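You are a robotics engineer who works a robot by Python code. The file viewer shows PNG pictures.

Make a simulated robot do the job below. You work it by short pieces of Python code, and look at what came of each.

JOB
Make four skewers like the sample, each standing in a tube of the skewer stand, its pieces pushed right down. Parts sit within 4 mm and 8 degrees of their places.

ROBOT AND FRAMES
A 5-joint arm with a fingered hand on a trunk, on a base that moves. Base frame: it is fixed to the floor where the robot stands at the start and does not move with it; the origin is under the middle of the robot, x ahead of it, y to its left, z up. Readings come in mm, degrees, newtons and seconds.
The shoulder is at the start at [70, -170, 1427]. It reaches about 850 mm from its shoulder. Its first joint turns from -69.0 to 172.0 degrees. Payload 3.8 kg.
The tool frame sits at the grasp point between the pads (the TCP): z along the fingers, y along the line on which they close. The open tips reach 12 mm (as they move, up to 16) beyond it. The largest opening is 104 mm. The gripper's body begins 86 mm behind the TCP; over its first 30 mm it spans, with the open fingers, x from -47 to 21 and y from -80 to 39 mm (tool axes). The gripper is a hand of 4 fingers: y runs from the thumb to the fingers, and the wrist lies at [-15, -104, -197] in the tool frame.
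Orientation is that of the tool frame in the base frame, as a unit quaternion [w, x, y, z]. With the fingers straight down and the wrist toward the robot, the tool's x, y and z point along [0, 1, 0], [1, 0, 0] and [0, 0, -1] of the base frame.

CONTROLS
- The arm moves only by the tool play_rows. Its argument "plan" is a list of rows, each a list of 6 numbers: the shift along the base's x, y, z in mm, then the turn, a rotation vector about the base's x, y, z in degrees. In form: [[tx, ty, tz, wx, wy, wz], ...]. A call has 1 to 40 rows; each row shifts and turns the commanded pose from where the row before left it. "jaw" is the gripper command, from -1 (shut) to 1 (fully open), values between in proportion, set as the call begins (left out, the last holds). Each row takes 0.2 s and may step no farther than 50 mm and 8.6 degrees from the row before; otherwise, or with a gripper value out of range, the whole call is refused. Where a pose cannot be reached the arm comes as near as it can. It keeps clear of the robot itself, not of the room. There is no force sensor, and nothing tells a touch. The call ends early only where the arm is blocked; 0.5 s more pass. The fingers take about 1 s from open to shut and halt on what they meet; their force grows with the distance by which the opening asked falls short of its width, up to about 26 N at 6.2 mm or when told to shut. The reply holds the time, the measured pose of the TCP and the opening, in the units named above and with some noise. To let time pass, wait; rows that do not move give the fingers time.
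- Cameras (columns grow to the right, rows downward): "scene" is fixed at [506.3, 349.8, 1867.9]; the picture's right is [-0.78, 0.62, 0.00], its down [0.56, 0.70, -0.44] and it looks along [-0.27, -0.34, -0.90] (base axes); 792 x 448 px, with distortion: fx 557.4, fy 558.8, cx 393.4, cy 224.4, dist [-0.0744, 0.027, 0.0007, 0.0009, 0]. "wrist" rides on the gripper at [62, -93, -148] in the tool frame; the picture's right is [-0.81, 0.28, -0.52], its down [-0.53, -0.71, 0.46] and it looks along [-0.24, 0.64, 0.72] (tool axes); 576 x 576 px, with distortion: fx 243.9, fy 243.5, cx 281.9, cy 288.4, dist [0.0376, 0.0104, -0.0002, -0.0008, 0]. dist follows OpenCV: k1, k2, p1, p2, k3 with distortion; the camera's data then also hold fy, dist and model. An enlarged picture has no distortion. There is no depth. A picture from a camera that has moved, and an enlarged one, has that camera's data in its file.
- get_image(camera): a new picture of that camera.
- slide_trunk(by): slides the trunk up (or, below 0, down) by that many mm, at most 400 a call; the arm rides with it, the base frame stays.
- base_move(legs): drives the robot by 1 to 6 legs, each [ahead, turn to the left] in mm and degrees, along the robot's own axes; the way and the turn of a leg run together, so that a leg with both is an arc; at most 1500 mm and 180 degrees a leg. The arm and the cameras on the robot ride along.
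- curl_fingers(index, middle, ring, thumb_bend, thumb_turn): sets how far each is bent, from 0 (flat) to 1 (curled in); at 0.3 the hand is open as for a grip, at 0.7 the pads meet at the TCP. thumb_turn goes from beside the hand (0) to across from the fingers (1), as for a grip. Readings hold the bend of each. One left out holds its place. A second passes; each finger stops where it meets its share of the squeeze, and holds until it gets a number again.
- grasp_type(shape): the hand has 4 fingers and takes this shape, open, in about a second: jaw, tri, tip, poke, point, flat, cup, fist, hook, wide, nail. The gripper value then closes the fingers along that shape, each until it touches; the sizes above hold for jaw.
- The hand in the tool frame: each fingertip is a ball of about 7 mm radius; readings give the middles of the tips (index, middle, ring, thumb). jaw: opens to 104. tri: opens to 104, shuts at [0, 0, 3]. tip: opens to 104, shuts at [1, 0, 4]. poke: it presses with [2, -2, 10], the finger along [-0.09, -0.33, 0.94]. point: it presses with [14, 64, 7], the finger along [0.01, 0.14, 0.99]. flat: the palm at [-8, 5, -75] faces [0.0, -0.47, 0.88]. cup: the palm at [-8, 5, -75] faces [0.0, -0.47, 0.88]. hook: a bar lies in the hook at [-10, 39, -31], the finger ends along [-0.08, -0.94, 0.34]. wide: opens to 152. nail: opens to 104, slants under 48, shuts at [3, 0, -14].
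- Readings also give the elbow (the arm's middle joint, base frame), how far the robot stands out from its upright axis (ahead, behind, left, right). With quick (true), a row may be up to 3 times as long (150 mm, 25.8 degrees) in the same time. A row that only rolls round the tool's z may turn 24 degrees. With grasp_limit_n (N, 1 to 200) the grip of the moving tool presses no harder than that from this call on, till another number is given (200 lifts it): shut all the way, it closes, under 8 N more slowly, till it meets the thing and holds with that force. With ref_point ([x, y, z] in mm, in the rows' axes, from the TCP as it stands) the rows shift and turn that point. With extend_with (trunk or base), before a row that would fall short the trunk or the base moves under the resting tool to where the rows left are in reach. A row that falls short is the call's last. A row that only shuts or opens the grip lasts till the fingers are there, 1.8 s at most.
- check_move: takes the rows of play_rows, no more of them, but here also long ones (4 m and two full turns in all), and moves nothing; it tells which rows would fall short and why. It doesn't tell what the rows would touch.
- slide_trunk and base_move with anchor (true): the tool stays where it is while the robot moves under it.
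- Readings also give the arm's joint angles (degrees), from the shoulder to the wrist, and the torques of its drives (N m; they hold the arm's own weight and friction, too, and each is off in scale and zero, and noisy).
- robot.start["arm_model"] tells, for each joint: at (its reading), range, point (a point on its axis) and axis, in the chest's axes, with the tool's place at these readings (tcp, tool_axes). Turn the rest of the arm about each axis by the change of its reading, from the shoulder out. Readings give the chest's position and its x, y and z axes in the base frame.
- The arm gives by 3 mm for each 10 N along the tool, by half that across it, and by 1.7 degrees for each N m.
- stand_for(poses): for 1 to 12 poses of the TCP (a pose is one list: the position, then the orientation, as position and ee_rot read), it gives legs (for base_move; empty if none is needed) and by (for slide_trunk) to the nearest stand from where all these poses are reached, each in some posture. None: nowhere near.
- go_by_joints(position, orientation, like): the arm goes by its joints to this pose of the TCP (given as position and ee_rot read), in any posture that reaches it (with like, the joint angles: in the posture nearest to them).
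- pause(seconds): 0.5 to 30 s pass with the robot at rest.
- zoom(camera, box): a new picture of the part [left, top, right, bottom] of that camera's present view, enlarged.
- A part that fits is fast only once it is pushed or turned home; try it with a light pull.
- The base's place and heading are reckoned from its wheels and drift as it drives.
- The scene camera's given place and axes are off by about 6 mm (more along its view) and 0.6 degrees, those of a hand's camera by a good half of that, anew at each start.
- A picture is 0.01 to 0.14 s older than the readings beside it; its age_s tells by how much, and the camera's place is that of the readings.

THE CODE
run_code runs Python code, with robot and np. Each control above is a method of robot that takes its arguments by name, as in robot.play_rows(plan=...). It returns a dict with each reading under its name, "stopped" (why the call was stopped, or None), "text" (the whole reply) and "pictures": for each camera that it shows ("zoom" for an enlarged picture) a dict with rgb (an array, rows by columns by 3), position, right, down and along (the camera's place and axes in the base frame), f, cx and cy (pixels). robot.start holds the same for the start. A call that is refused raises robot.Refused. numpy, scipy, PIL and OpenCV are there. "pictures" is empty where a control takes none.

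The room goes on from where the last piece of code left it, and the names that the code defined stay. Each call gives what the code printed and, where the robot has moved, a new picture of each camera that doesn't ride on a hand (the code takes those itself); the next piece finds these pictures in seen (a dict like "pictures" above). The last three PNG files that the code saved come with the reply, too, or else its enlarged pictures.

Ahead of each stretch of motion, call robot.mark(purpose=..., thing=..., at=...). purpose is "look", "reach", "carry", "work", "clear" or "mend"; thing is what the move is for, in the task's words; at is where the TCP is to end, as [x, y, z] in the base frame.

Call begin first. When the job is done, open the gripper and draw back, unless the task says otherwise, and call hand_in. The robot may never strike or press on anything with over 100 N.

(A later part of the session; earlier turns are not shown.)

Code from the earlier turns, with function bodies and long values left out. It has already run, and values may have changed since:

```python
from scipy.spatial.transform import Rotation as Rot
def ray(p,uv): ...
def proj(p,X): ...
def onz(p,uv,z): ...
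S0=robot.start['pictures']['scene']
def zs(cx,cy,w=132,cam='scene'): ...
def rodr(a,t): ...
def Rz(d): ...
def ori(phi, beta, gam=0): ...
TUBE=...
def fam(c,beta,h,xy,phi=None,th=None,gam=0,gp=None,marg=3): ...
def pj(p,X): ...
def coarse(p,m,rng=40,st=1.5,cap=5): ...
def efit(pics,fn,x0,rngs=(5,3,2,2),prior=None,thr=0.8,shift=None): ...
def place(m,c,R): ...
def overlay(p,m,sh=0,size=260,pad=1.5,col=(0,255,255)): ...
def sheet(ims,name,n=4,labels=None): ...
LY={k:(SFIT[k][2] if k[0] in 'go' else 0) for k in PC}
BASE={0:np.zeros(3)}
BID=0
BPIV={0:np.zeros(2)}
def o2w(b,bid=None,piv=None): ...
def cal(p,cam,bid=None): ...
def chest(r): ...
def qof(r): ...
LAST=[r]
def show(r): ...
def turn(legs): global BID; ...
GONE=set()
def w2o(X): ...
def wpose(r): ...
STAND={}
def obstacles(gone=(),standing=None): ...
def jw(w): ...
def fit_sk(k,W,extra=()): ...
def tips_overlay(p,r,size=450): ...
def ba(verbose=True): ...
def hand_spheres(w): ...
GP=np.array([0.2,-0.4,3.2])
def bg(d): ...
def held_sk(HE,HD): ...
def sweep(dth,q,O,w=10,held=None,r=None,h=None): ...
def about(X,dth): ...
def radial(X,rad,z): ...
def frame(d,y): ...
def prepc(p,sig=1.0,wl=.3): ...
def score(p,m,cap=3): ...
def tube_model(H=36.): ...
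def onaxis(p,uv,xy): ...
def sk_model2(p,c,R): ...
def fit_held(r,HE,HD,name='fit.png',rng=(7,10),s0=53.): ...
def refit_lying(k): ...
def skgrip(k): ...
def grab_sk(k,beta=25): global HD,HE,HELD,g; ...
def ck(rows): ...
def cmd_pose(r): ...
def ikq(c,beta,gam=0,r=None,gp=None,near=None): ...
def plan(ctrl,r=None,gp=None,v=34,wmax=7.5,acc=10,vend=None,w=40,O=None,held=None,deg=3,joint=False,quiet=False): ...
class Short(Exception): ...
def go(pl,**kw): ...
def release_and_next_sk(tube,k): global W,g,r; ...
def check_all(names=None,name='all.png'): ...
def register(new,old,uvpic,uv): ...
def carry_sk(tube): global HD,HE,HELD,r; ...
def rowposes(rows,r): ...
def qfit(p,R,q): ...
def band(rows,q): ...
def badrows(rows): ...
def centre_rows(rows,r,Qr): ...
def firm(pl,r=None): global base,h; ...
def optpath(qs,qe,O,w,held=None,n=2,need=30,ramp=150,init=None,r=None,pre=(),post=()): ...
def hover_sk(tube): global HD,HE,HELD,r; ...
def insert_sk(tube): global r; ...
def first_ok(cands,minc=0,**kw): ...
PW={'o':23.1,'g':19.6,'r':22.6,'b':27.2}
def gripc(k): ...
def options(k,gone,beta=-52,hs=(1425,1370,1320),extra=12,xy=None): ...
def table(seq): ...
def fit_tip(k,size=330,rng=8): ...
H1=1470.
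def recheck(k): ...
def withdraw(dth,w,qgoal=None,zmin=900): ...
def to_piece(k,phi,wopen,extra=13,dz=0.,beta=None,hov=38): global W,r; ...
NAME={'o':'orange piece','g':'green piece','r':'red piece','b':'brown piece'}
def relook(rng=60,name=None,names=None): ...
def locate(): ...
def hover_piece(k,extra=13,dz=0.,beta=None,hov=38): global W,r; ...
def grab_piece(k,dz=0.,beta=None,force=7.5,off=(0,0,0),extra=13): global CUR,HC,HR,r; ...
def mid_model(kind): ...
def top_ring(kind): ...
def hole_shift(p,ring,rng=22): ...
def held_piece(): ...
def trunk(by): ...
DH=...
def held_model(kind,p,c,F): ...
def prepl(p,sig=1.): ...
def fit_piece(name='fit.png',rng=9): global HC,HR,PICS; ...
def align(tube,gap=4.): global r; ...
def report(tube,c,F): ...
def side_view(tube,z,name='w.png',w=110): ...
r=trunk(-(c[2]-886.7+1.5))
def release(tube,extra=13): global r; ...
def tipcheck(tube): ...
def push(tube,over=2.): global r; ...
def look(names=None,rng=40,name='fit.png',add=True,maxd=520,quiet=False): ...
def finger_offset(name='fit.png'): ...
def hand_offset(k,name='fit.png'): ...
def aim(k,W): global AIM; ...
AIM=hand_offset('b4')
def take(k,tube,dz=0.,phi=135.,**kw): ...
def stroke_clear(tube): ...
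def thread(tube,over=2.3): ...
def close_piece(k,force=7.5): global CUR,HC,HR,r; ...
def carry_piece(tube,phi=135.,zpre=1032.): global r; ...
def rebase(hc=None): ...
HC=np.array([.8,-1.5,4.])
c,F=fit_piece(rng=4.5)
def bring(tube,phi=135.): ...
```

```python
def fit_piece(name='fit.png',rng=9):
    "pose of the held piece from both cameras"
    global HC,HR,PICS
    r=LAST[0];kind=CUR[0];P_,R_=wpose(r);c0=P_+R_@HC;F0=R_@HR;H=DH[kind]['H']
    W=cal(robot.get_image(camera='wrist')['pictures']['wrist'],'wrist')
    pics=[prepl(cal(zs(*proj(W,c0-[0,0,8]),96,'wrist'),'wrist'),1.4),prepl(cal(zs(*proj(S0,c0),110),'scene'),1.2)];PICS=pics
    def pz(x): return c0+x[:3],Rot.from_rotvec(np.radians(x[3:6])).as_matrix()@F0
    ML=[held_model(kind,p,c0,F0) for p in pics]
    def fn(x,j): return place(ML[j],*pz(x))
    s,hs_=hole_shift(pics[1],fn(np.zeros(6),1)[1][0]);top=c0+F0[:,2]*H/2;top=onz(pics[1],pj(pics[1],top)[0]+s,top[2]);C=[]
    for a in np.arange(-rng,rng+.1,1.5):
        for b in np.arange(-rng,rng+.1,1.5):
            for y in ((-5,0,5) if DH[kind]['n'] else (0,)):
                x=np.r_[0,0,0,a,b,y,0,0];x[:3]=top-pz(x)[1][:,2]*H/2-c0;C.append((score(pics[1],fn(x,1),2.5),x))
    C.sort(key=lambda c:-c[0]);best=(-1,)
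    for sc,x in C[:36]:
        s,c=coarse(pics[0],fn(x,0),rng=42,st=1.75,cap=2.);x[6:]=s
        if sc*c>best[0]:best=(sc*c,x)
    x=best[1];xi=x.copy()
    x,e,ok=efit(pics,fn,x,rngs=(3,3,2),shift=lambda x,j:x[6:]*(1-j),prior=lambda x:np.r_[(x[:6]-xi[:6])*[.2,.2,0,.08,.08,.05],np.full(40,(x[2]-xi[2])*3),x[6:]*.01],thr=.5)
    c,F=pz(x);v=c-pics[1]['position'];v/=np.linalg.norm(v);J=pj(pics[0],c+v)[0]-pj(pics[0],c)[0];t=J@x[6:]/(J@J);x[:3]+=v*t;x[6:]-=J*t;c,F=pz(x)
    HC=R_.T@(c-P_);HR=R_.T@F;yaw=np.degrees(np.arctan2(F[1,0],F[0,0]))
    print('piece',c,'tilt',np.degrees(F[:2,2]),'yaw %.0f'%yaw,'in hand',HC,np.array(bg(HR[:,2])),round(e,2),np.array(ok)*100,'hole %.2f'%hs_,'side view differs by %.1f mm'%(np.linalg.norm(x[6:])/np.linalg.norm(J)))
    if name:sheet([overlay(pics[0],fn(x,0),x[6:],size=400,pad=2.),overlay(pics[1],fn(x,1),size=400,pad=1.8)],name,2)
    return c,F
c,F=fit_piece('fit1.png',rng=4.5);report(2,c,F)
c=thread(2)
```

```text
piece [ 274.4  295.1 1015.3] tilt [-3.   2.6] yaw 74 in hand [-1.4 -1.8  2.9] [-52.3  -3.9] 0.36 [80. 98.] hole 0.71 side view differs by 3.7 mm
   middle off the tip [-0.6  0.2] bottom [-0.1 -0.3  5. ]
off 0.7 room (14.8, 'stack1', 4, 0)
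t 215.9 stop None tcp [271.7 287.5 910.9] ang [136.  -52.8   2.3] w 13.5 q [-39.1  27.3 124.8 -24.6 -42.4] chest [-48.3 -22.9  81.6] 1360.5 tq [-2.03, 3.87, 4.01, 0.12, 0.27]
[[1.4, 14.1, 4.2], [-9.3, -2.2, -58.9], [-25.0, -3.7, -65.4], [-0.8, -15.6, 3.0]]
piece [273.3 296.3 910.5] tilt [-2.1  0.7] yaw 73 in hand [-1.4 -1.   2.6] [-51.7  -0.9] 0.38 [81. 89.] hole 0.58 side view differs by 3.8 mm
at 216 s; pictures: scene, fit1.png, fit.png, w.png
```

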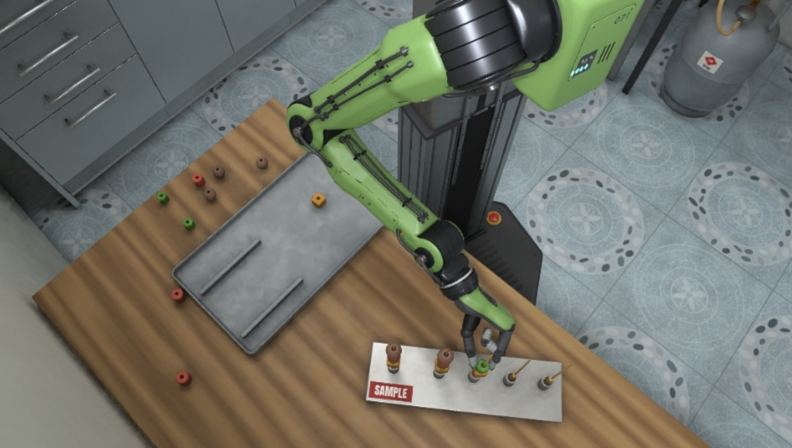

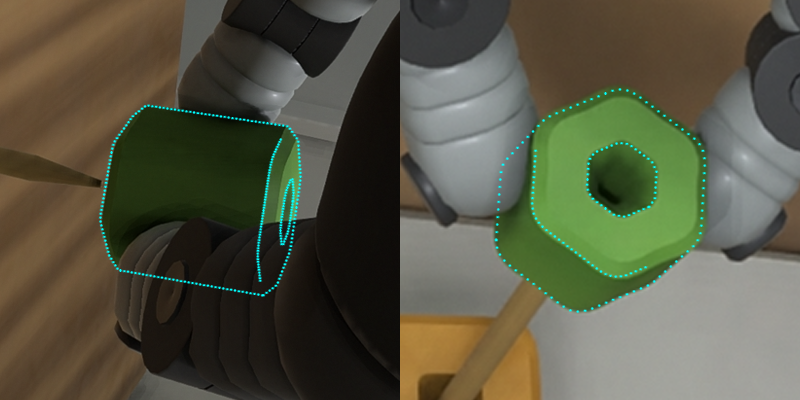

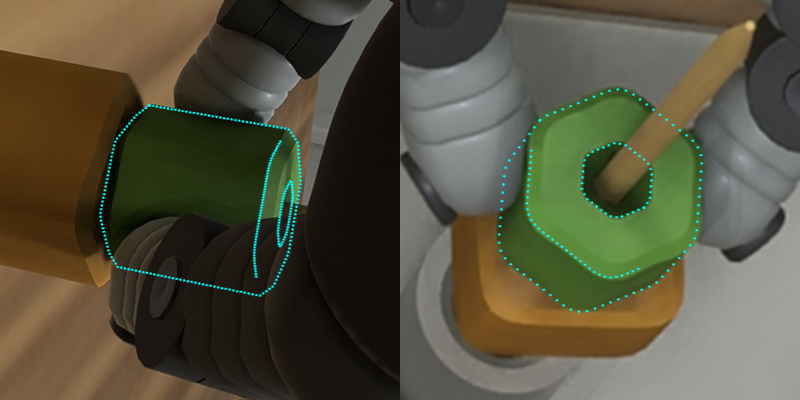

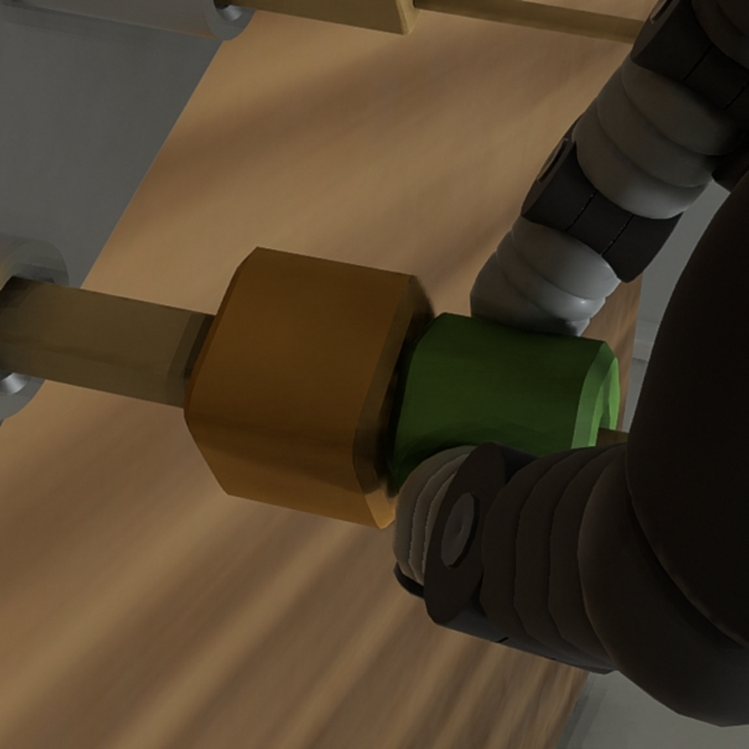

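```python
def absorb():
    "put what the hand camera still sees differently into the base's estimate"
    global HC
    r=LAST[0];P_,R_=wpose(r);p=PICS[0];c=P_+R_@HC;F=R_@HR;m=place(held_model(CUR[0],p,c,F),c,F);s,_=coarse(p,m,rng=45,st=1.,cap=2.)
    o,v=ray(p,pj(p,c)[0]+s);d=c-(o+v*((c-o)@v));BASE[BID][:2]+=d[:2];HC=R_.T@(c-wpose(r)[0]);print('absorbed',d,'in hand',HC)
absorb()
def bring(tube,phi=135.):
    assert tipcheck(tube)<2.5
    carry_piece(tube,phi);rebase();c,F=fit_piece('fit1.png',rng=7.5);absorb();report(tube,c,F)
    assert abs(bg(HR[:,2])[0]+52)<9 and abs(bg(HR[:,2])[1])<16 and np.linalg.norm(HC-GP)<8
    return align(tube)
w=release(2);assert recheck('r4')
to_piece('r4',82,w)
```

```text
absorbed [-3.6  1.3  0.8] in hand [-2.4 -4.5  4. ]
t 217.4 stop None tcp [272.7 287.  908.8] ang [136.1 -52.5   2.5] w 32.3 q [-39.1  27.3 124.5 -24.5 -42.4] chest [-47.9 -22.8  81.6] 1360.5 tq [-1.26, 3.51, 5.81, 0.69, 0.16]
scene r4 [ 0.1 -0.2  0. ] 1.0 4.4
[(np.float64(81.92), np.float64(58.16), array([-11.8,  46.4,  51.5,  11.1, -10.3]))]
withdraw -4 400 900 [-50.4  34.6 123.8  -9.9 -40.2] sweep (29.4, 'stack1', 3, -1) (-1.9, 'stack2', 3, 0, 91.5) [-2, 0, 4, 7, 12, 15, 17, 19, 23, 27, 30] 1
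   centred [ 0.  -0.1 -0.2 -0.3] half width [0.7 0.6 0.7]
t 219.0 stop None tcp [256.8 230.9 901.3] ang [143.7 -52.    0.3] w 32.3 q [-50.9  34.8 124.1  -9.9 -40.4] chest [-48.  -22.9  81.6] 1360.5 tq [-3.25, 3.37, 5.17, 0.74, 0.15]
   miss [-0.14 -1.52 -0.83] [-0.12 -0.1   0.28]
t 220.9 stop None tcp [331.3  91.2 901.9] ang [120.3 -51.7  -0. ] w 32.3 q [-50.9  35.2 124.1  -9.7 -39.8] chest [-48.  -23.1  58.2] 1360.5 tq [-3.41, 4.32, 5.51, 0.6, 0.2]
seen []
rows 16 ikerr 0.00 jmarg 15 end q [-19.4  53.2  59.6  12.2  -4.7] ang [ 87.9 -52.   -0. ] clear (-0.4, 'rim', 3, 53, 10.7) [70, 58, 53, 51, 43, 24, 8, 5, 28, 21, 23] robust 1 | every row is in reach
rows 16 ikerr 0.00 jmarg 15 end q [-19.4  53.2  59.6  12.2  -4.7] ang [ 87.9 -52.   -0. ] clear (22.7, 'r4', 3, 79, 43.4) [70, 49, 41, 50, 74, 68, 64, 67, 57, 32, 23] robust 1 | every row is in reach
   centred [ 0.  -0.7 -0.5 -0.5 -0.2 -0.4 -0.5] half width [0.7 0.7 0.8 0.9 1.  1.1]
t 225.0 stop None tcp [703.5 -48.4 854.2] ang [ 88.  -51.7  -0.2] w 35.4 q [-20.   53.6  59.4  13.   -4.2] chest [-47.8 -22.9  58.2] 1360.5 tq [2.83, 12.62, 1.69, 0.39, 0.12]
   miss [-0.83 -1.64  0.2 ] [0.14 0.3  0.37]
[[-0.6, 26.0, 4.3], [-9.2, -3.5, -46.8], [-25.3, -7.0, -56.1], [-0.2, -24.8, 3.0]]
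seen [('r4', True)]
base [-0.37  8.56  0.26] res 2.0
scene r4 [ 0.4 -3.3  0. ] 0.21 0.7
fingers off the readings [-1.5 -2.3 -0.2] 0.34 [np.float64(0.78)]
hand offset [-1.9 -1.2  1.6] wrist res 0.1 scene res 0.5 [np.float64(1.0)]
at 225 s; pictures: scene, look.png, fit.png
```

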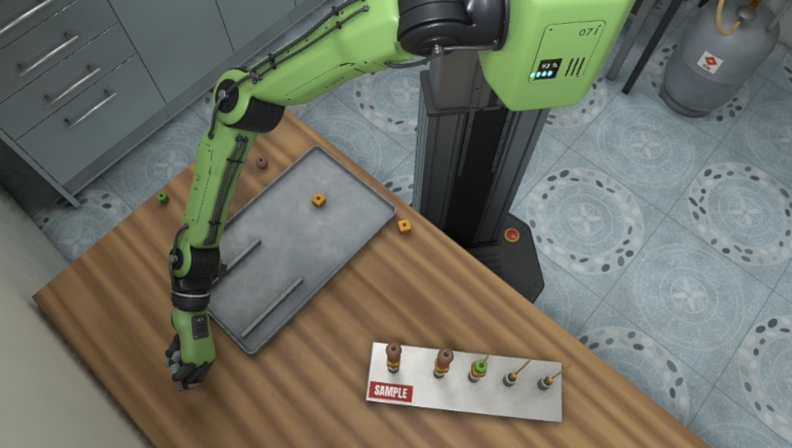

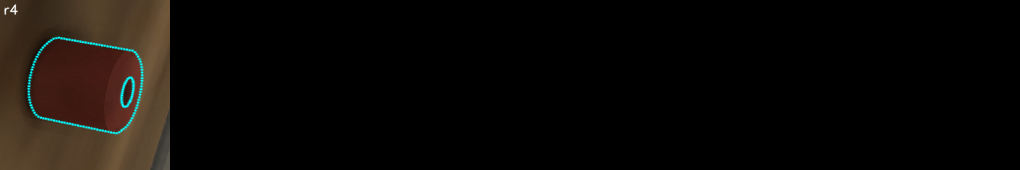

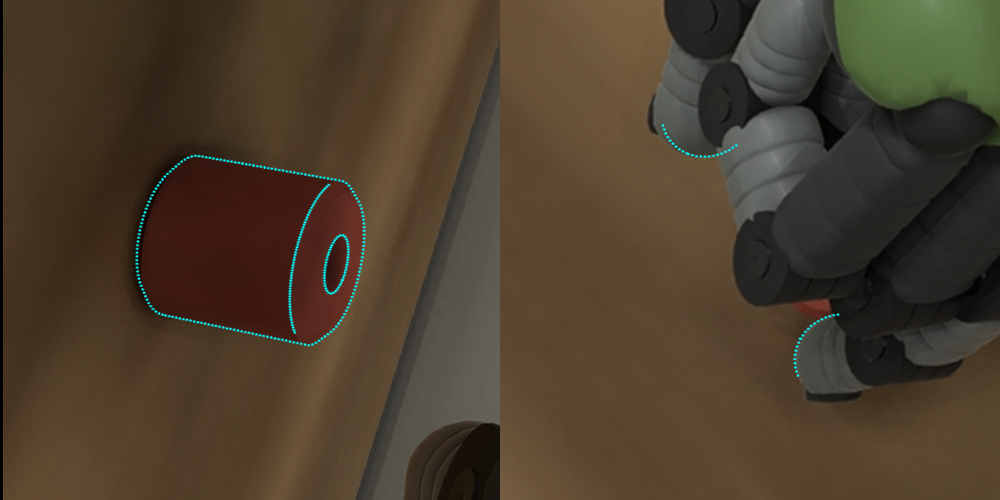

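```python
d,b=take('r4',2)
```

```text
rows 5 ikerr 0.00 jmarg 46 end q [-12.1  46.4  51.2  12.  -10.4] ang [ 82.8 -52.   -0. ] clear (42.3, 'rail', 16, 80, 3.8) [64, 60, 58, 55, 52, 50, 48, 46, 45, 43, 42] robust 2 | every row is in reach
t 226.3 stop None tcp [704.5 -48.3 813.3] ang [ 82.4 -52.1   0.1] w 35.4 q [-12.   46.4  50.8  12.2 -10.5] chest [-46.7 -21.   58.2] 1360.3 tq [3.54, 12.65, 2.29, 0.48, 0.13]
   miss [ 2.35 -0.42 -1.11] [-0.08 -0.05 -0.18]
off [ 3.2  0.5 -0.9]
t 227.8 stop None tcp [704.6 -48.2 813.8] ang [ 82.6 -52.    0.2] w 16.4 q [-12.1  46.4  50.9  12.2 -10.5] chest [-46.9 -21.1  58.2] 1360.3 tq [3.15, 12.52, 2.28, 0.39, 0.17]
[[0.9, 14.0, 3.9], [-8.7, -3.4, -51.6], [-24.8, -7.6, -61.5], [0.4, -17.4, 2.2]]
gripped: gap 17.1 tilts [-1.5 -0.9] in hand [1.3 0.5 2. ] [np.float64(0.78)]
tip 2 [275.1 294.5 999.3] lean [ 0.2 -0.2] 18.4
heading 81.58 [-40.1  29.5 124.  -22.1 -39.2]
t 229.6 stop None tcp [703.  -48.7 923.6] ang [ 82.3 -51.9  -0. ] w 16.4 q [-12.2  46.5  51.1  12.  -10.4] chest [-47.3 -19.6  58.2] 1468.5 tq [2.68, 13.11, 2.68, 0.3, 0.21]
rows 16 ikerr 0.00 jmarg 17 end q [-42.   35.1 126.9 -22.2 -35.4] ang [114.6 -52.    0.2] clear (24.9, 'rod0', 1, 71, 99.7) [135, 123, 107, 100, 109, 103, 72, 49, 30, 25, 41] robust 1 | every row is in reach
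rows 16 ikerr 0.00 jmarg 17 end q [-42.   35.1 126.9 -22.2 -35.4] ang [114.6 -52.    0.2] clear (34.1, 'rod0', 0, 76, 83.4) [135, 114, 89, 72, 74, 88, 93, 67, 45, 36, 41] robust 1 | every row is in reach
   centred [0.  0.4 0.1 0.1 0.3 0.2 0.4] half width [1.4 1.1 1.1 0.9 0.7 0.7]
sweep (21.9, 'rod2', 30, 23)
t 234.0 stop None tcp [ 371.9  130.6 1036.9] ang [114.  -51.9   0.5] w 16.7 q [-41.4  35.  127.3 -23.7 -35.4] chest [-47.8 -19.5  58.2] 1468.5 tq [-1.63, 4.97, 5.76, 0.58, 0.2]
   miss [1.58 0.19 2.64] [-0.19 -0.04 -0.54]
t 235.7 stop None tcp [ 274.3  286.8 1038.1] ang [138.  -52.2   0.4] w 17.6 q [-41.5  35.  127.1 -23.  -35.7] chest [-47.5 -20.1  82.1] 1468.5 tq [-1.63, 5.09, 5.44, 0.76, 0.19]
[[1.1, 12.9, 2.9], [-7.8, -1.9, -58.7], [-24.0, -4.7, -64.9], [0.6, -17.4, 3.0]]
rebase [-4.3 -6.5] 0.68
piece [ 268.   291.3 1036.1] tilt [ 0.1 -0.7] yaw 55 in hand [1.2 0.8 1.7] [-51.7   1.2] 0.28 [77. 96.] hole 0.68 side view differs by 0.8 mm
absorbed [-1.   0.3  0.4] in hand [ 1.  -0.2  2.1]
   middle off the tip [-7.1 -3.2] bottom [-7.1 -3.1 24.3]
rows 4 ikerr 0.00 jmarg 16 end q [-39.7  31.7 123.8 -22.8 -37.4] ang [136.4 -51.7   1.2] clear (19.0, 'rod2', 0, 80, 207.2) [35, 34, 32, 30, 29, 27, 25, 24, 22, 20, 19] robust 1 | every row is in reach
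   centred [0.  0.3 0.3] half width [0.7 0.8]
t 236.8 stop None tcp [ 282.2  290.5 1018.7] ang [136.  -52.3   1. ] w 17.6 q [-39.2  31.1 123.4 -22.6 -38.1] chest [-47.7 -19.6  82. ] 1468.5 tq [-0.96, 4.55, 5.62, 0.6, 0.2]
   miss [0.83 0.46 0.57] [ 0.52 -0.3  -0.04]
[[1.1, 12.9, 2.9], [-7.8, -1.9, -58.7], [-24.0, -4.7, -64.9], [0.6, -17.4, 3.0]]
piece [ 275.   295.2 1016.7] tilt [-0.2 -0.3] yaw 52 in hand [1.3 0.6 1.7] [-51.9   1.1] 0.27 [77. 96.] hole 0.68 side view differs by 0.2 mm
   middle off the tip [-0.1  0.7] bottom [-0.   0.7  4.9]
at 237 s; pictures: scene, fit0.png, fit1.png, fit.png
```

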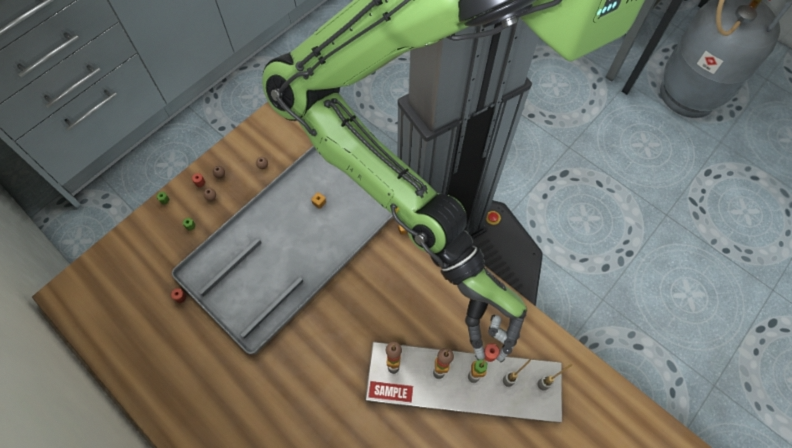

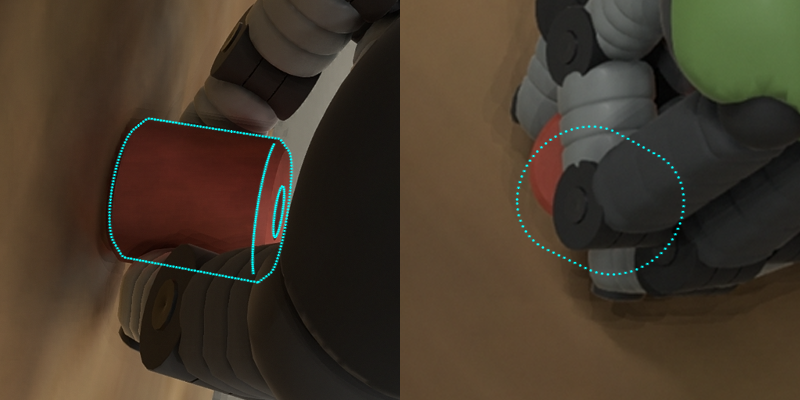

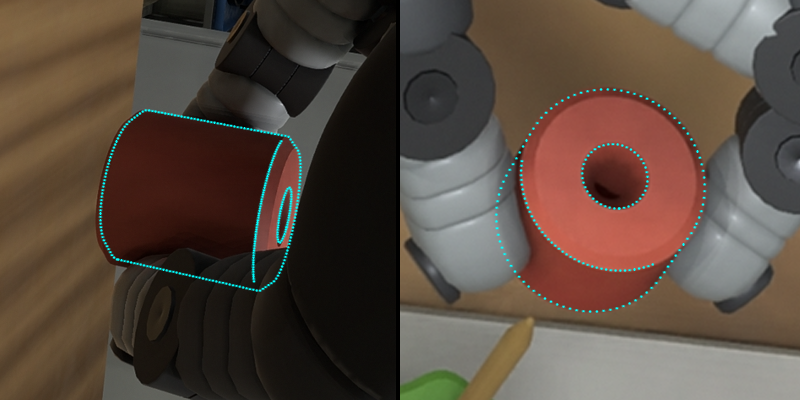

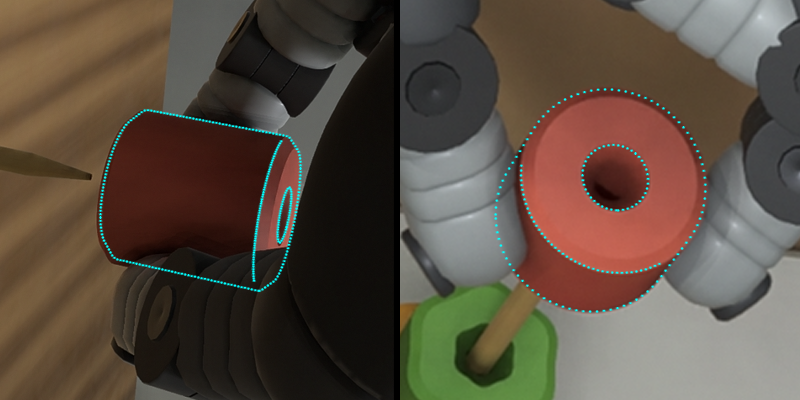

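```python
def turn(legs):
    global BID
    r=robot.base_move(legs=legs);old=BID;BID=max(BASE)+1;BPIV[BID]=np.array(r['chest position'][:2])
    A,t=o2w(BASE[old],old);pv=np.r_[BPIV[BID],0];b=np.r_[(A@pv+t-pv)[:2],BASE[old][2]];BASE[BID]=.5*b+.5*BMEAN
    show(r)
    if r['stopped']:print(r['text']);raise Short()
    return r
BMEAN=np.array([-2.,1.,.35])
c=thread(2)
```

```text
off 0.7 room (11.6, 'stack1', 4, 0)
t 238.3 stop None tcp [281.1 292.8 933.6] ang [135.8 -52.3   0.9] w 18.0 q [-39.2  31.  123.4 -22.5 -38.2] chest [-49.3 -23.2  82. ] 1383.4 tq [-2.44, 3.73, 4.28, 0.28, 0.18]
[[0.0, 13.7, 2.9], [-7.8, -1.9, -58.7], [-24.0, -4.7, -64.9], [0.6, -17.4, 3.0]]
piece [274.6 296.  932.8] tilt [-0.   0.9] yaw 52 in hand [ 0.6 -1.   0.5] [-52.9  -0.1] 0.26 [67. 88.] hole 0.54 side view differs by 1.2 mm
at 238 s; pictures: scene, fit.png, w.png
```

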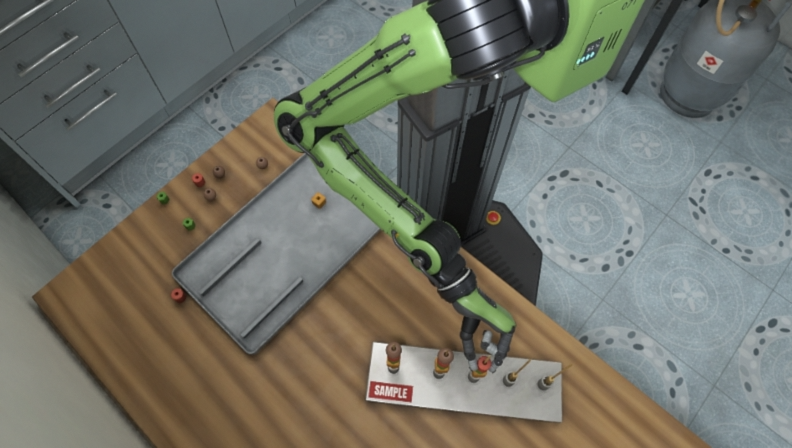

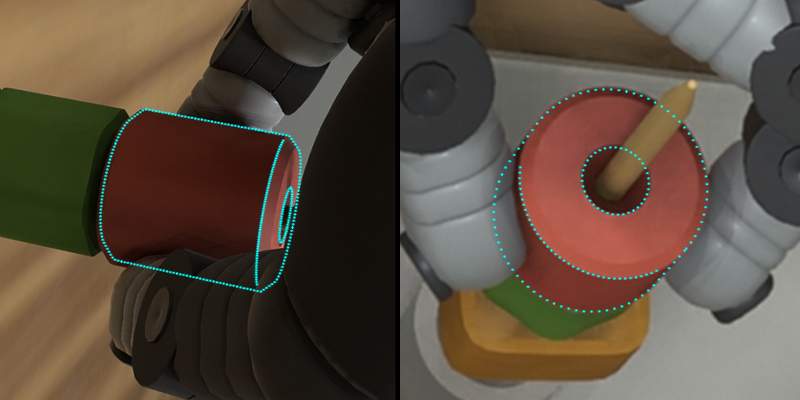

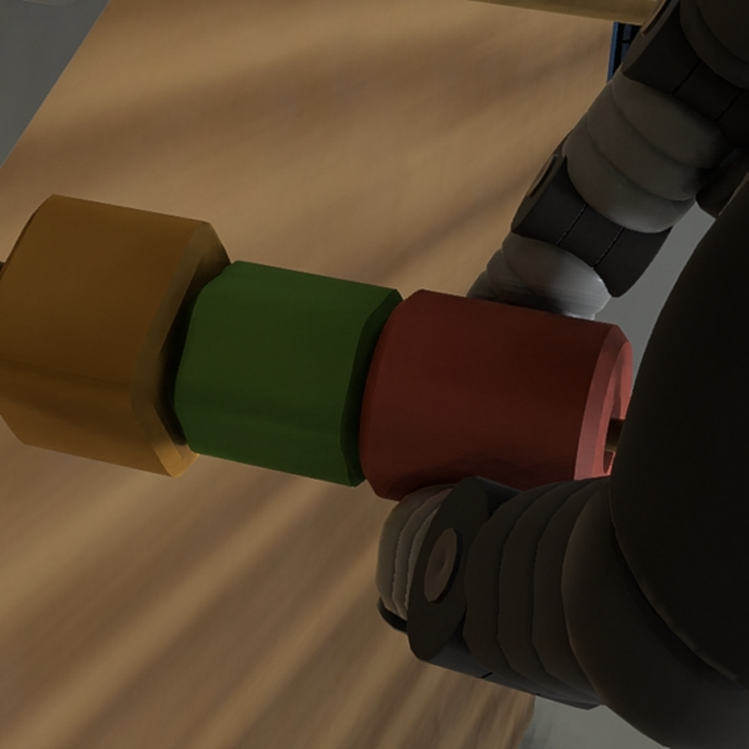

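```python
w=release(2);assert recheck('b2')
to_piece('b2',88,w)
```

```text
t 240.4 stop None tcp [280.4 291.2 932.6] ang [135.8 -52.3   0.9] w 37.1 q [-39.1  30.7 123.2 -22.5 -38.5] chest [-48.8 -23.1  82. ] 1383.4 tq [-0.7, 3.97, 5.53, 0.57, 0.12]
scene b2 [-0.2 -0.1  0. ] 0.98 2.6
[(np.float64(87.74), np.float64(31.94), array([-37.7,  46.7,  50.8,  50.6, -23.4]))]
withdraw -4 400 905.4906683896676 [-49.3  30.8 120.5  -8.4 -42.2] sweep (35.2, 'stack1', 3, -1) (3.3, 'stack2', 3, 2, 97.0) [3, 4, 6, 9, 11, 14, 17, 20, 25, 30, 35] 2
t 242.4 stop None tcp [257.4 230.5 905.7] ang [141.2 -52.    0.3] w 37.1 q [-49.4  30.5 120.7  -8.9 -42.5] chest [-46.9 -20.4  82. ] 1384.0 tq [-2.9, 3.23, 5.58, 0.61, 0.13]
   miss [-0.06  0.09 -1.92] [-0.14 -0.12 -0.17]
t 244.9 stop None tcp [342.5 -89.8 907.1] ang [ 91.7 -51.8   0.3] w 37.1 q [-49.4  30.5 120.7  -8.9 -42.5] chest [-48.  -21.4  32.5] 1384.4 tq [-2.85, 3.17, 5.49, 0.65, 0.15]
seen [('r2', False), ('o4', False)]
rows 13 ikerr 0.00 jmarg 17 end q [-43.7  52.8  53.   57.7 -23.4] ang [ 97.9 -52.    0. ] clear (-0.4, 'rim', 3, 47, 13.0) [84, 71, 55, 42, 39, 20, 0, 8, 13, 6, 23] robust 2 | every row is in reach
rows 15 ikerr 0.00 jmarg 17 end q [-43.7  52.8  53.   57.7 -23.4] ang [ 97.9 -52.    0. ] clear (22.4, 'b2', 3, 79, 42.7) [84, 86, 86, 83, 73, 66, 54, 55, 55, 33, 23] robust 1 | every row is in reach
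   centred [ 0.  -0.4 -0.2 -0.2 -0.2 -0.5 -0.8] half width [0.9 0.7 0.9 1.1 1.3 1.3]
t 248.5 stop None tcp [ 417.2 -387.6  850.7] ang [ 98.  -51.3   0.3] w 40.6 q [-44.4  53.   53.9  57.  -23.3] chest [-47.6 -21.3  32.6] 1384.4 tq [-2.81, 9.38, 0.27, 0.44, 0.13]
   miss [-1.7   1.63 -2.66] [-0.27  0.65  0.18]
[[-0.2, 27.6, 4.8], [-8.1, -2.3, -47.2], [-25.4, -6.9, -54.7], [0.4, -28.2, 2.7]]
seen [('g1', False), ('b1', True), ('b2', True), ('b3', True), ('o3', True)]
base [-1.05  0.98  0.77] res 1.4
scene b2 [-0.2  0.   0. ] 0.84 2.1
fingers off the readings [-2.6 -1.7 -0.7] 0.26 [np.float64(0.79)]
hand offset [-1.7 -1.3  1.5] wrist res 0.3 scene res 1.0 [np.float64(0.81)]
at 248 s; pictures: scene, look.png, fit.png
```

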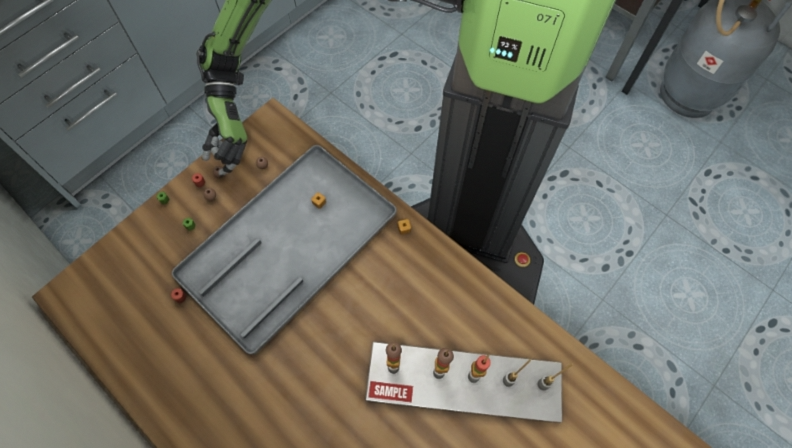

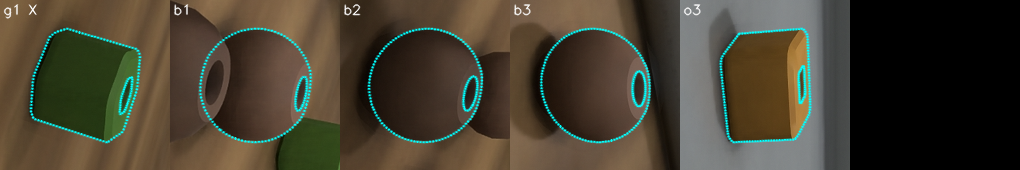

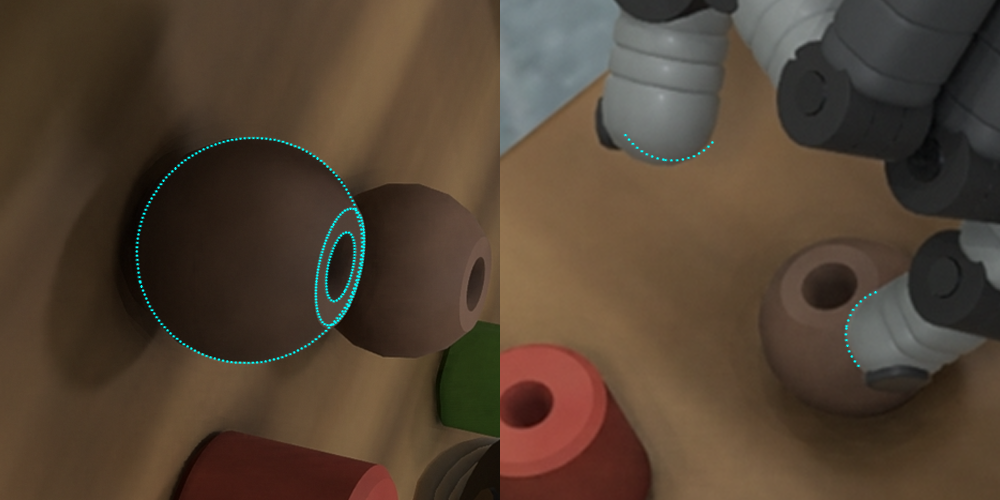

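```python
AIM=AIM*.8
d,b=take('b2',2,dz=-.3)
```

```text
rows 5 ikerr 0.00 jmarg 22 end q [-38.   46.   48.6  53.1 -24.1] ang [ 89.2 -52.    0. ] clear (19.7, 'b3', 2, 80, 3.3) [31, 29, 28, 27, 26, 25, 24, 24, 24, 23, 20] robust 2 | every row is in reach
t 250.3 stop None tcp [ 414.  -392.6  815.2] ang [ 89.1 -52.1  -0.1] w 40.6 q [-38.3  46.4  48.4  53.9 -24.2] chest [-47.7 -21.3  32.6] 1384.4 tq [-2.85, 10.19, 0.25, 0.61, 0.2]
   miss [-0.51 -1.76  1.31] [ 0.04 -0.11  0.66]
off [ 0.  -1.6  1.1]
t 252.0 stop None tcp [ 414.  -392.6  815.1] ang [ 88.8 -52.1  -0.3] w 23.4 q [-38.2  46.4  48.3  53.9 -24.2] chest [-47.7 -21.3  32.6] 1384.4 tq [-3.35, 9.83, 0.33, 0.57, 0.16]
[[-0.7, 17.3, 3.4], [-9.7, -2.6, -51.5], [-25.4, -7.2, -60.4], [0.0, -18.2, 2.5]]
gripped: gap 21.2 tilts [0.5 1.1] in hand [ 1.2 -0.3  3.6] [np.float64(0.83)]
tip 2 [275.  294.6 999.3] lean [ 0.2 -0.2] 18.6
heading 81.65 [-39.5  30.  123.5 -22.  -38.5]
t 253.3 stop None tcp [ 412.8 -392.9  901.2] ang [ 88.9 -52.1  -0.2] w 23.3 q [-38.3  46.3  48.3  53.9 -24.3] chest [-48.5 -21.2  32.6] 1469.6 tq [-2.76, 9.34, 0.04, 0.57, 0.14]
rows 15 ikerr 0.00 jmarg 18 end q [-40.9  34.8 126.2 -22.5 -35.1] ang [ 88.2 -52.1  -0.3] clear (55.4, 'b1', 30, 11, 72.8) [67, 57, 60, 62, 74, 76, 94, 122, 145, 169, 199] robust 2 | every row is in reach
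sweep (21.9, 'rod2', 30, 49)
t 257.2 stop None tcp [ 400.7  -66.8 1034.1] ang [ 87.6 -51.8  -0.3] w 21.8 q [-40.9  35.3 126.5 -22.9 -34.5] chest [-48.4 -21.   32.6] 1468.2 tq [-1.41, 4.81, 5.48, 0.7, 0.17]
   miss [ 1.31 -0.98 -1.05] [-0.01  0.26  0.09]
t 259.9 stop None tcp [ 283.   286.1 1034.5] ang [136.5 -51.8  -0.2] w 21.8 q [-41.   35.5 126.6 -23.  -34.3] chest [-47.9 -21.2  81.5] 1468.2 tq [-1.55, 5.15, 5.47, 0.74, 0.16]
[[-0.5, 18.5, 4.1], [-9.9, -2.8, -57.3], [-25.3, -3.3, -66.1], [-0.6, -17.7, 2.6]]
rebase [-2.7  2.4] 0.72
piece [ 276.9  294.  1030.5] tilt [-0.6 -0.5] yaw 48 in hand [ 2.1 -0.   3.9] [-51.1  -0.4] 0.35 [75. 89.] hole 0.72 side view differs by 0.8 mm
absorbed [ 0.8 -0.2 -0.2] in hand [2.3 0.7 3.6]
   middle off the tip [ 1.9 -0.5] bottom [ 2.  -0.5 19.5]
rows 4 ikerr 0.00 jmarg 18 end q [-39.5  30.9 124.2 -23.3 -36.6] ang [134.  -51.1  -0.4] clear (20.9, 'rod2', 0, 80, 208.7) [33, 32, 30, 29, 28, 27, 25, 24, 23, 22, 21] robust 2 | every row is in reach
t 261.7 stop None tcp [ 278.4  286.5 1020.5] ang [133.3 -51.4  -0.4] w 21.8 q [-39.4  29.9 124.7 -23.7 -37.8] chest [-48.1 -21.   81.4] 1468.2 tq [-0.72, 3.78, 5.59, 0.6, 0.12]
   miss [-2.68 -0.22  1.18] [ 0.21 -0.23 -0.1 ]
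[[-0.5, 18.5, 4.1], [-9.9, -2.8, -57.3], [-25.3, -3.3, -66.1], [-0.6, -17.7, 2.6]]
piece [ 274.2  294.2 1017.6] tilt [-0.   0.2] yaw 43 in hand [ 0.7 -0.7  3.8] [-51.5  -0.7] 0.32 [77. 93.] hole 0.72 side view differs by 1.9 mm
   middle off the tip [-0.9 -0.4] bottom [-0.9 -0.4  6.6]
at 262 s; pictures: scene, fit0.png, fit1.png, fit.png
```

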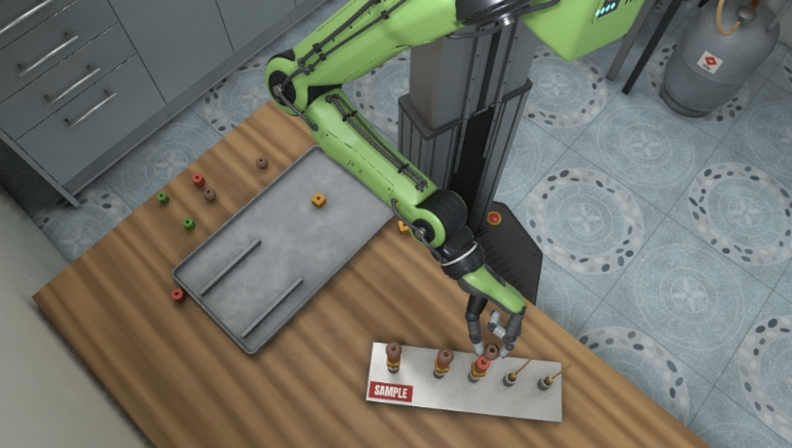

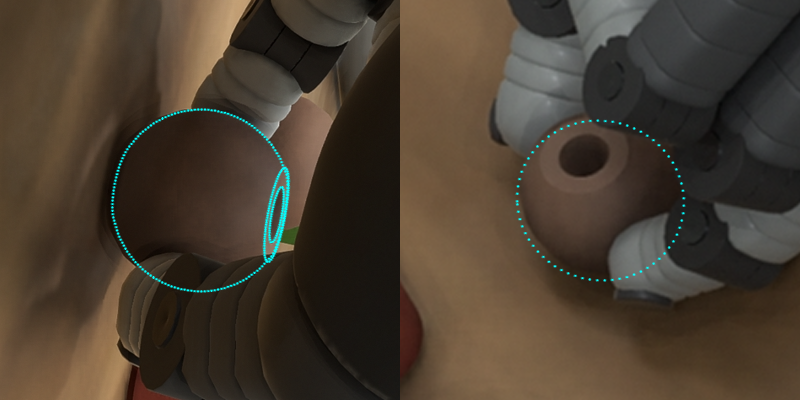

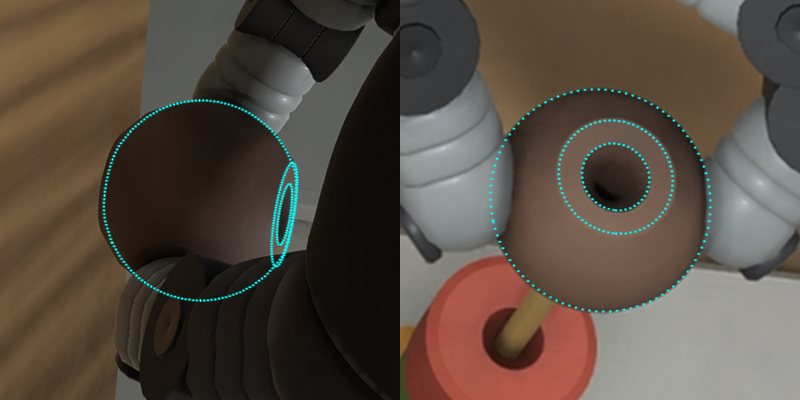

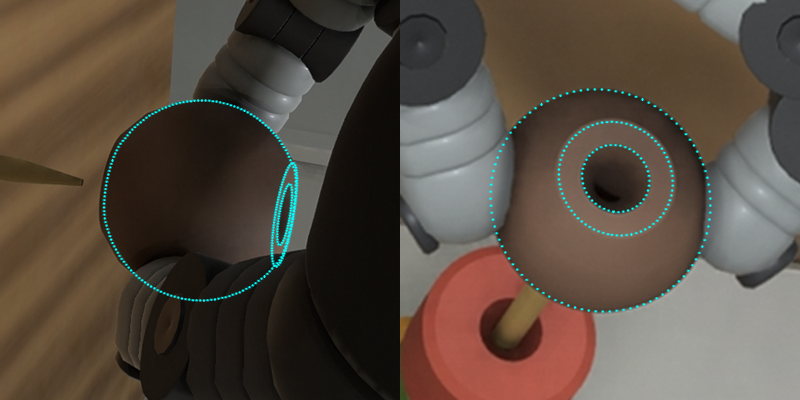

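```python
c=thread(2)
```

```text
off 0.9 room (13.9, 'stack1', 3, 0)
t 263.0 stop None tcp [276.9 288.4 958.7] ang [132.9 -51.5  -0.9] w 21.7 q [-39.3  30.  124.9 -23.8 -37.6] chest [-47.7 -22.   81.4] 1404.5 tq [-2.65, 3.51, 4.06, 0.19, 0.19]
[[-0.5, 18.5, 4.1], [-9.9, -2.8, -57.3], [-25.3, -3.3, -66.1], [-2.4, -16.7, 3.8]]
piece [273.9 295.8 958.2] tilt [-0.7  0.7] yaw 44 in hand [-1.6 -1.7  2.9] [-51.5  -2.4] 0.37 [76. 91.] hole 0.51 side view differs by 0.8 mm
at 263 s; pictures: scene, fit.png, w.png
```

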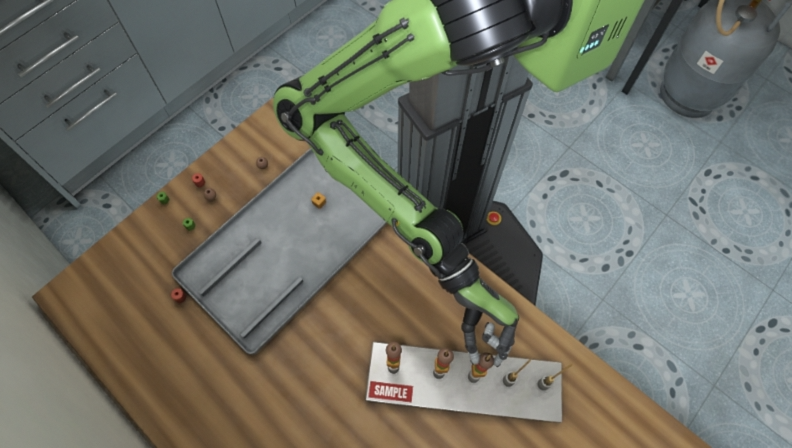

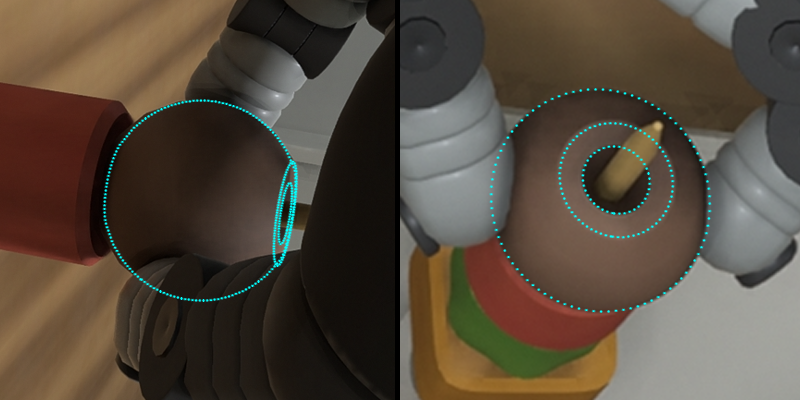

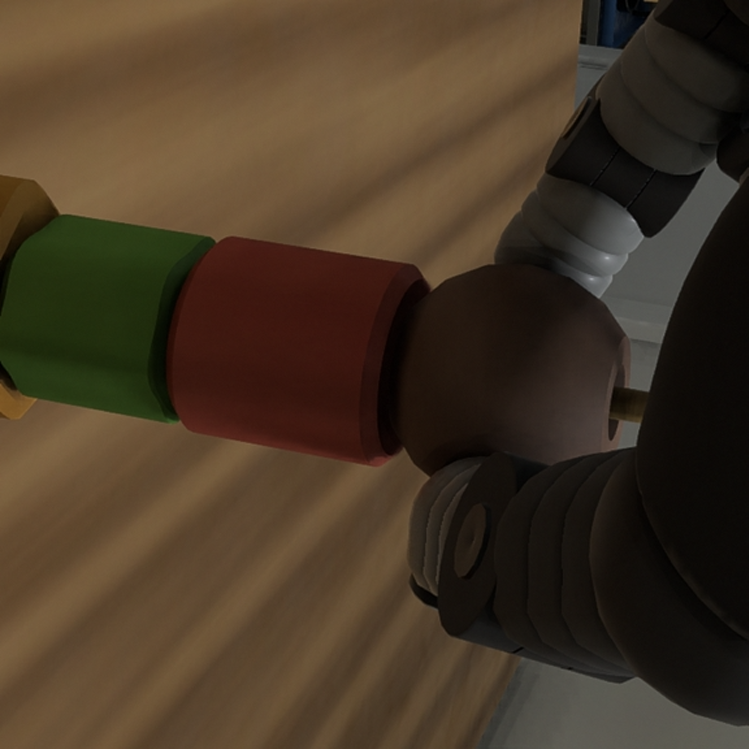

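```python
import inspect
for o in options('o3',[],hs=(1404,1370,1342)): print(o)
print('o4')
for o in options('o4',[],hs=(1470,1404,1370,1342)): print(o)
```

```text
(34.8, 'rim', 12, 1404, 104, 42, array([-54.9,  30.1,  82.2,  35.6, -45.5]))
(34.8, 'rim', 12, 1370, 104, 36, array([-58.1,  35.5,  92.9,  29.1, -44.1]))
(34.8, 'rim', 12, 1342, 104, 32, array([-59.8,  40.7, 100.8,  24. , -42.7]))
o4
at 263 s; pictures: none, as the robot has not moved
```

```python
w=release(2)
print(recheck('o3'))
to_piece('o3',104,w)
```

```text
t 264.3 stop None tcp [278.9 287.4 958.2] ang [133.1 -51.3  -0.5] w 40.8 q [-39.4  30.  124.7 -23.7 -37.7] chest [-47.3 -21.7  81.4] 1404.6 tq [-1.24, 4.4, 5.77, 0.68, 0.16]
scene o3 [0. 0. 0.] 1.0 5.0
True
[(np.float64(103.44), np.float64(41.69), array([-54.9,  29.9,  82. ,  35.8, -45.6]))]
withdraw -4 390 931.0421045465285 [-50.3  29.1 122.3  -9.4 -43.9] sweep (40.5, 'stack1', 3, 0) (5.3, 'stack2', 3, 0, 122.5) [5, 6, 9, 12, 14, 17, 20, 24, 29, 34, 41] 2
t 265.8 stop None tcp [251.1 222.9 933.5] ang [140.1 -52.    0.1] w 40.9 q [-50.4  28.7 122.4  -9.6 -44.3] chest [-47.5 -21.9  81.4] 1404.6 tq [-3.58, 3.72, 5.41, 0.74, 0.17]
   miss [-1.08 -1.41  0.33] [-0.03 -0.01 -0.23]
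t 268.0 stop None tcp [338.6 -13.9 933.3] ang [102.4 -51.7   0.4] w 40.9 q [-50.5  29.  122.4  -9.6 -44. ] chest [-47.4 -21.7  43.4] 1404.6 tq [-4.09, 3.58, 5.67, 0.61, 0.21]
seen []
rows 10 ikerr 0.00 jmarg 4 end q [-61.8  38.1  87.7  38.6 -45.3] ang [114.9 -52.    0. ] clear (21.0, 'o3', 3, 75, 44.8) [109, 95, 84, 71, 60, 54, 54, 39, 27, 21, 23] robust 1 | every row is in reach
rows 11 ikerr 0.00 jmarg 4 end q [-61.8  38.1  87.7  38.6 -45.3] ang [114.9 -52.    0. ] clear (22.6, 'o3', 3, 79, 44.8) [109, 104, 99, 94, 89, 83, 73, 66, 60, 36, 23] robust 1 | every row is in reach
   centred [0.  0.  0.1 0.2 0.2 0.2] half width [0.7 0.6 0.7 0.7 0.7]
t 270.6 stop None tcp [ 288.5 -192.4  854.7] ang [114.5 -52.3   0.1] w 37.5 q [-61.5  38.   87.1  39.1 -45.3] chest [-47.7 -22.   43.4] 1404.6 tq [-7.21, 4.42, 2.04, 0.73, 0.2]
   miss [ 2.51 -0.18 -0.73] [ 0.1  -0.32  0.  ]
[[0.2, 25.1, 4.0], [-8.9, -4.2, -47.3], [-25.4, -7.6, -54.8], [-0.3, -26.1, 2.7]]
seen [('o3', True), ('o4', False)]
base [-3.76  2.11  0.29] res 0.5
scene o3 [0. 0. 0.] 0.9 4.5
fingers off the readings [ 2.   0.1 -0.4] 0.27 [np.float64(0.94)]
hand offset [ 1.   0.7 -0.1] wrist res 0.4 scene res 1.2 [np.float64(0.76)]
at 271 s; pictures: scene, look.png, fit.png
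```

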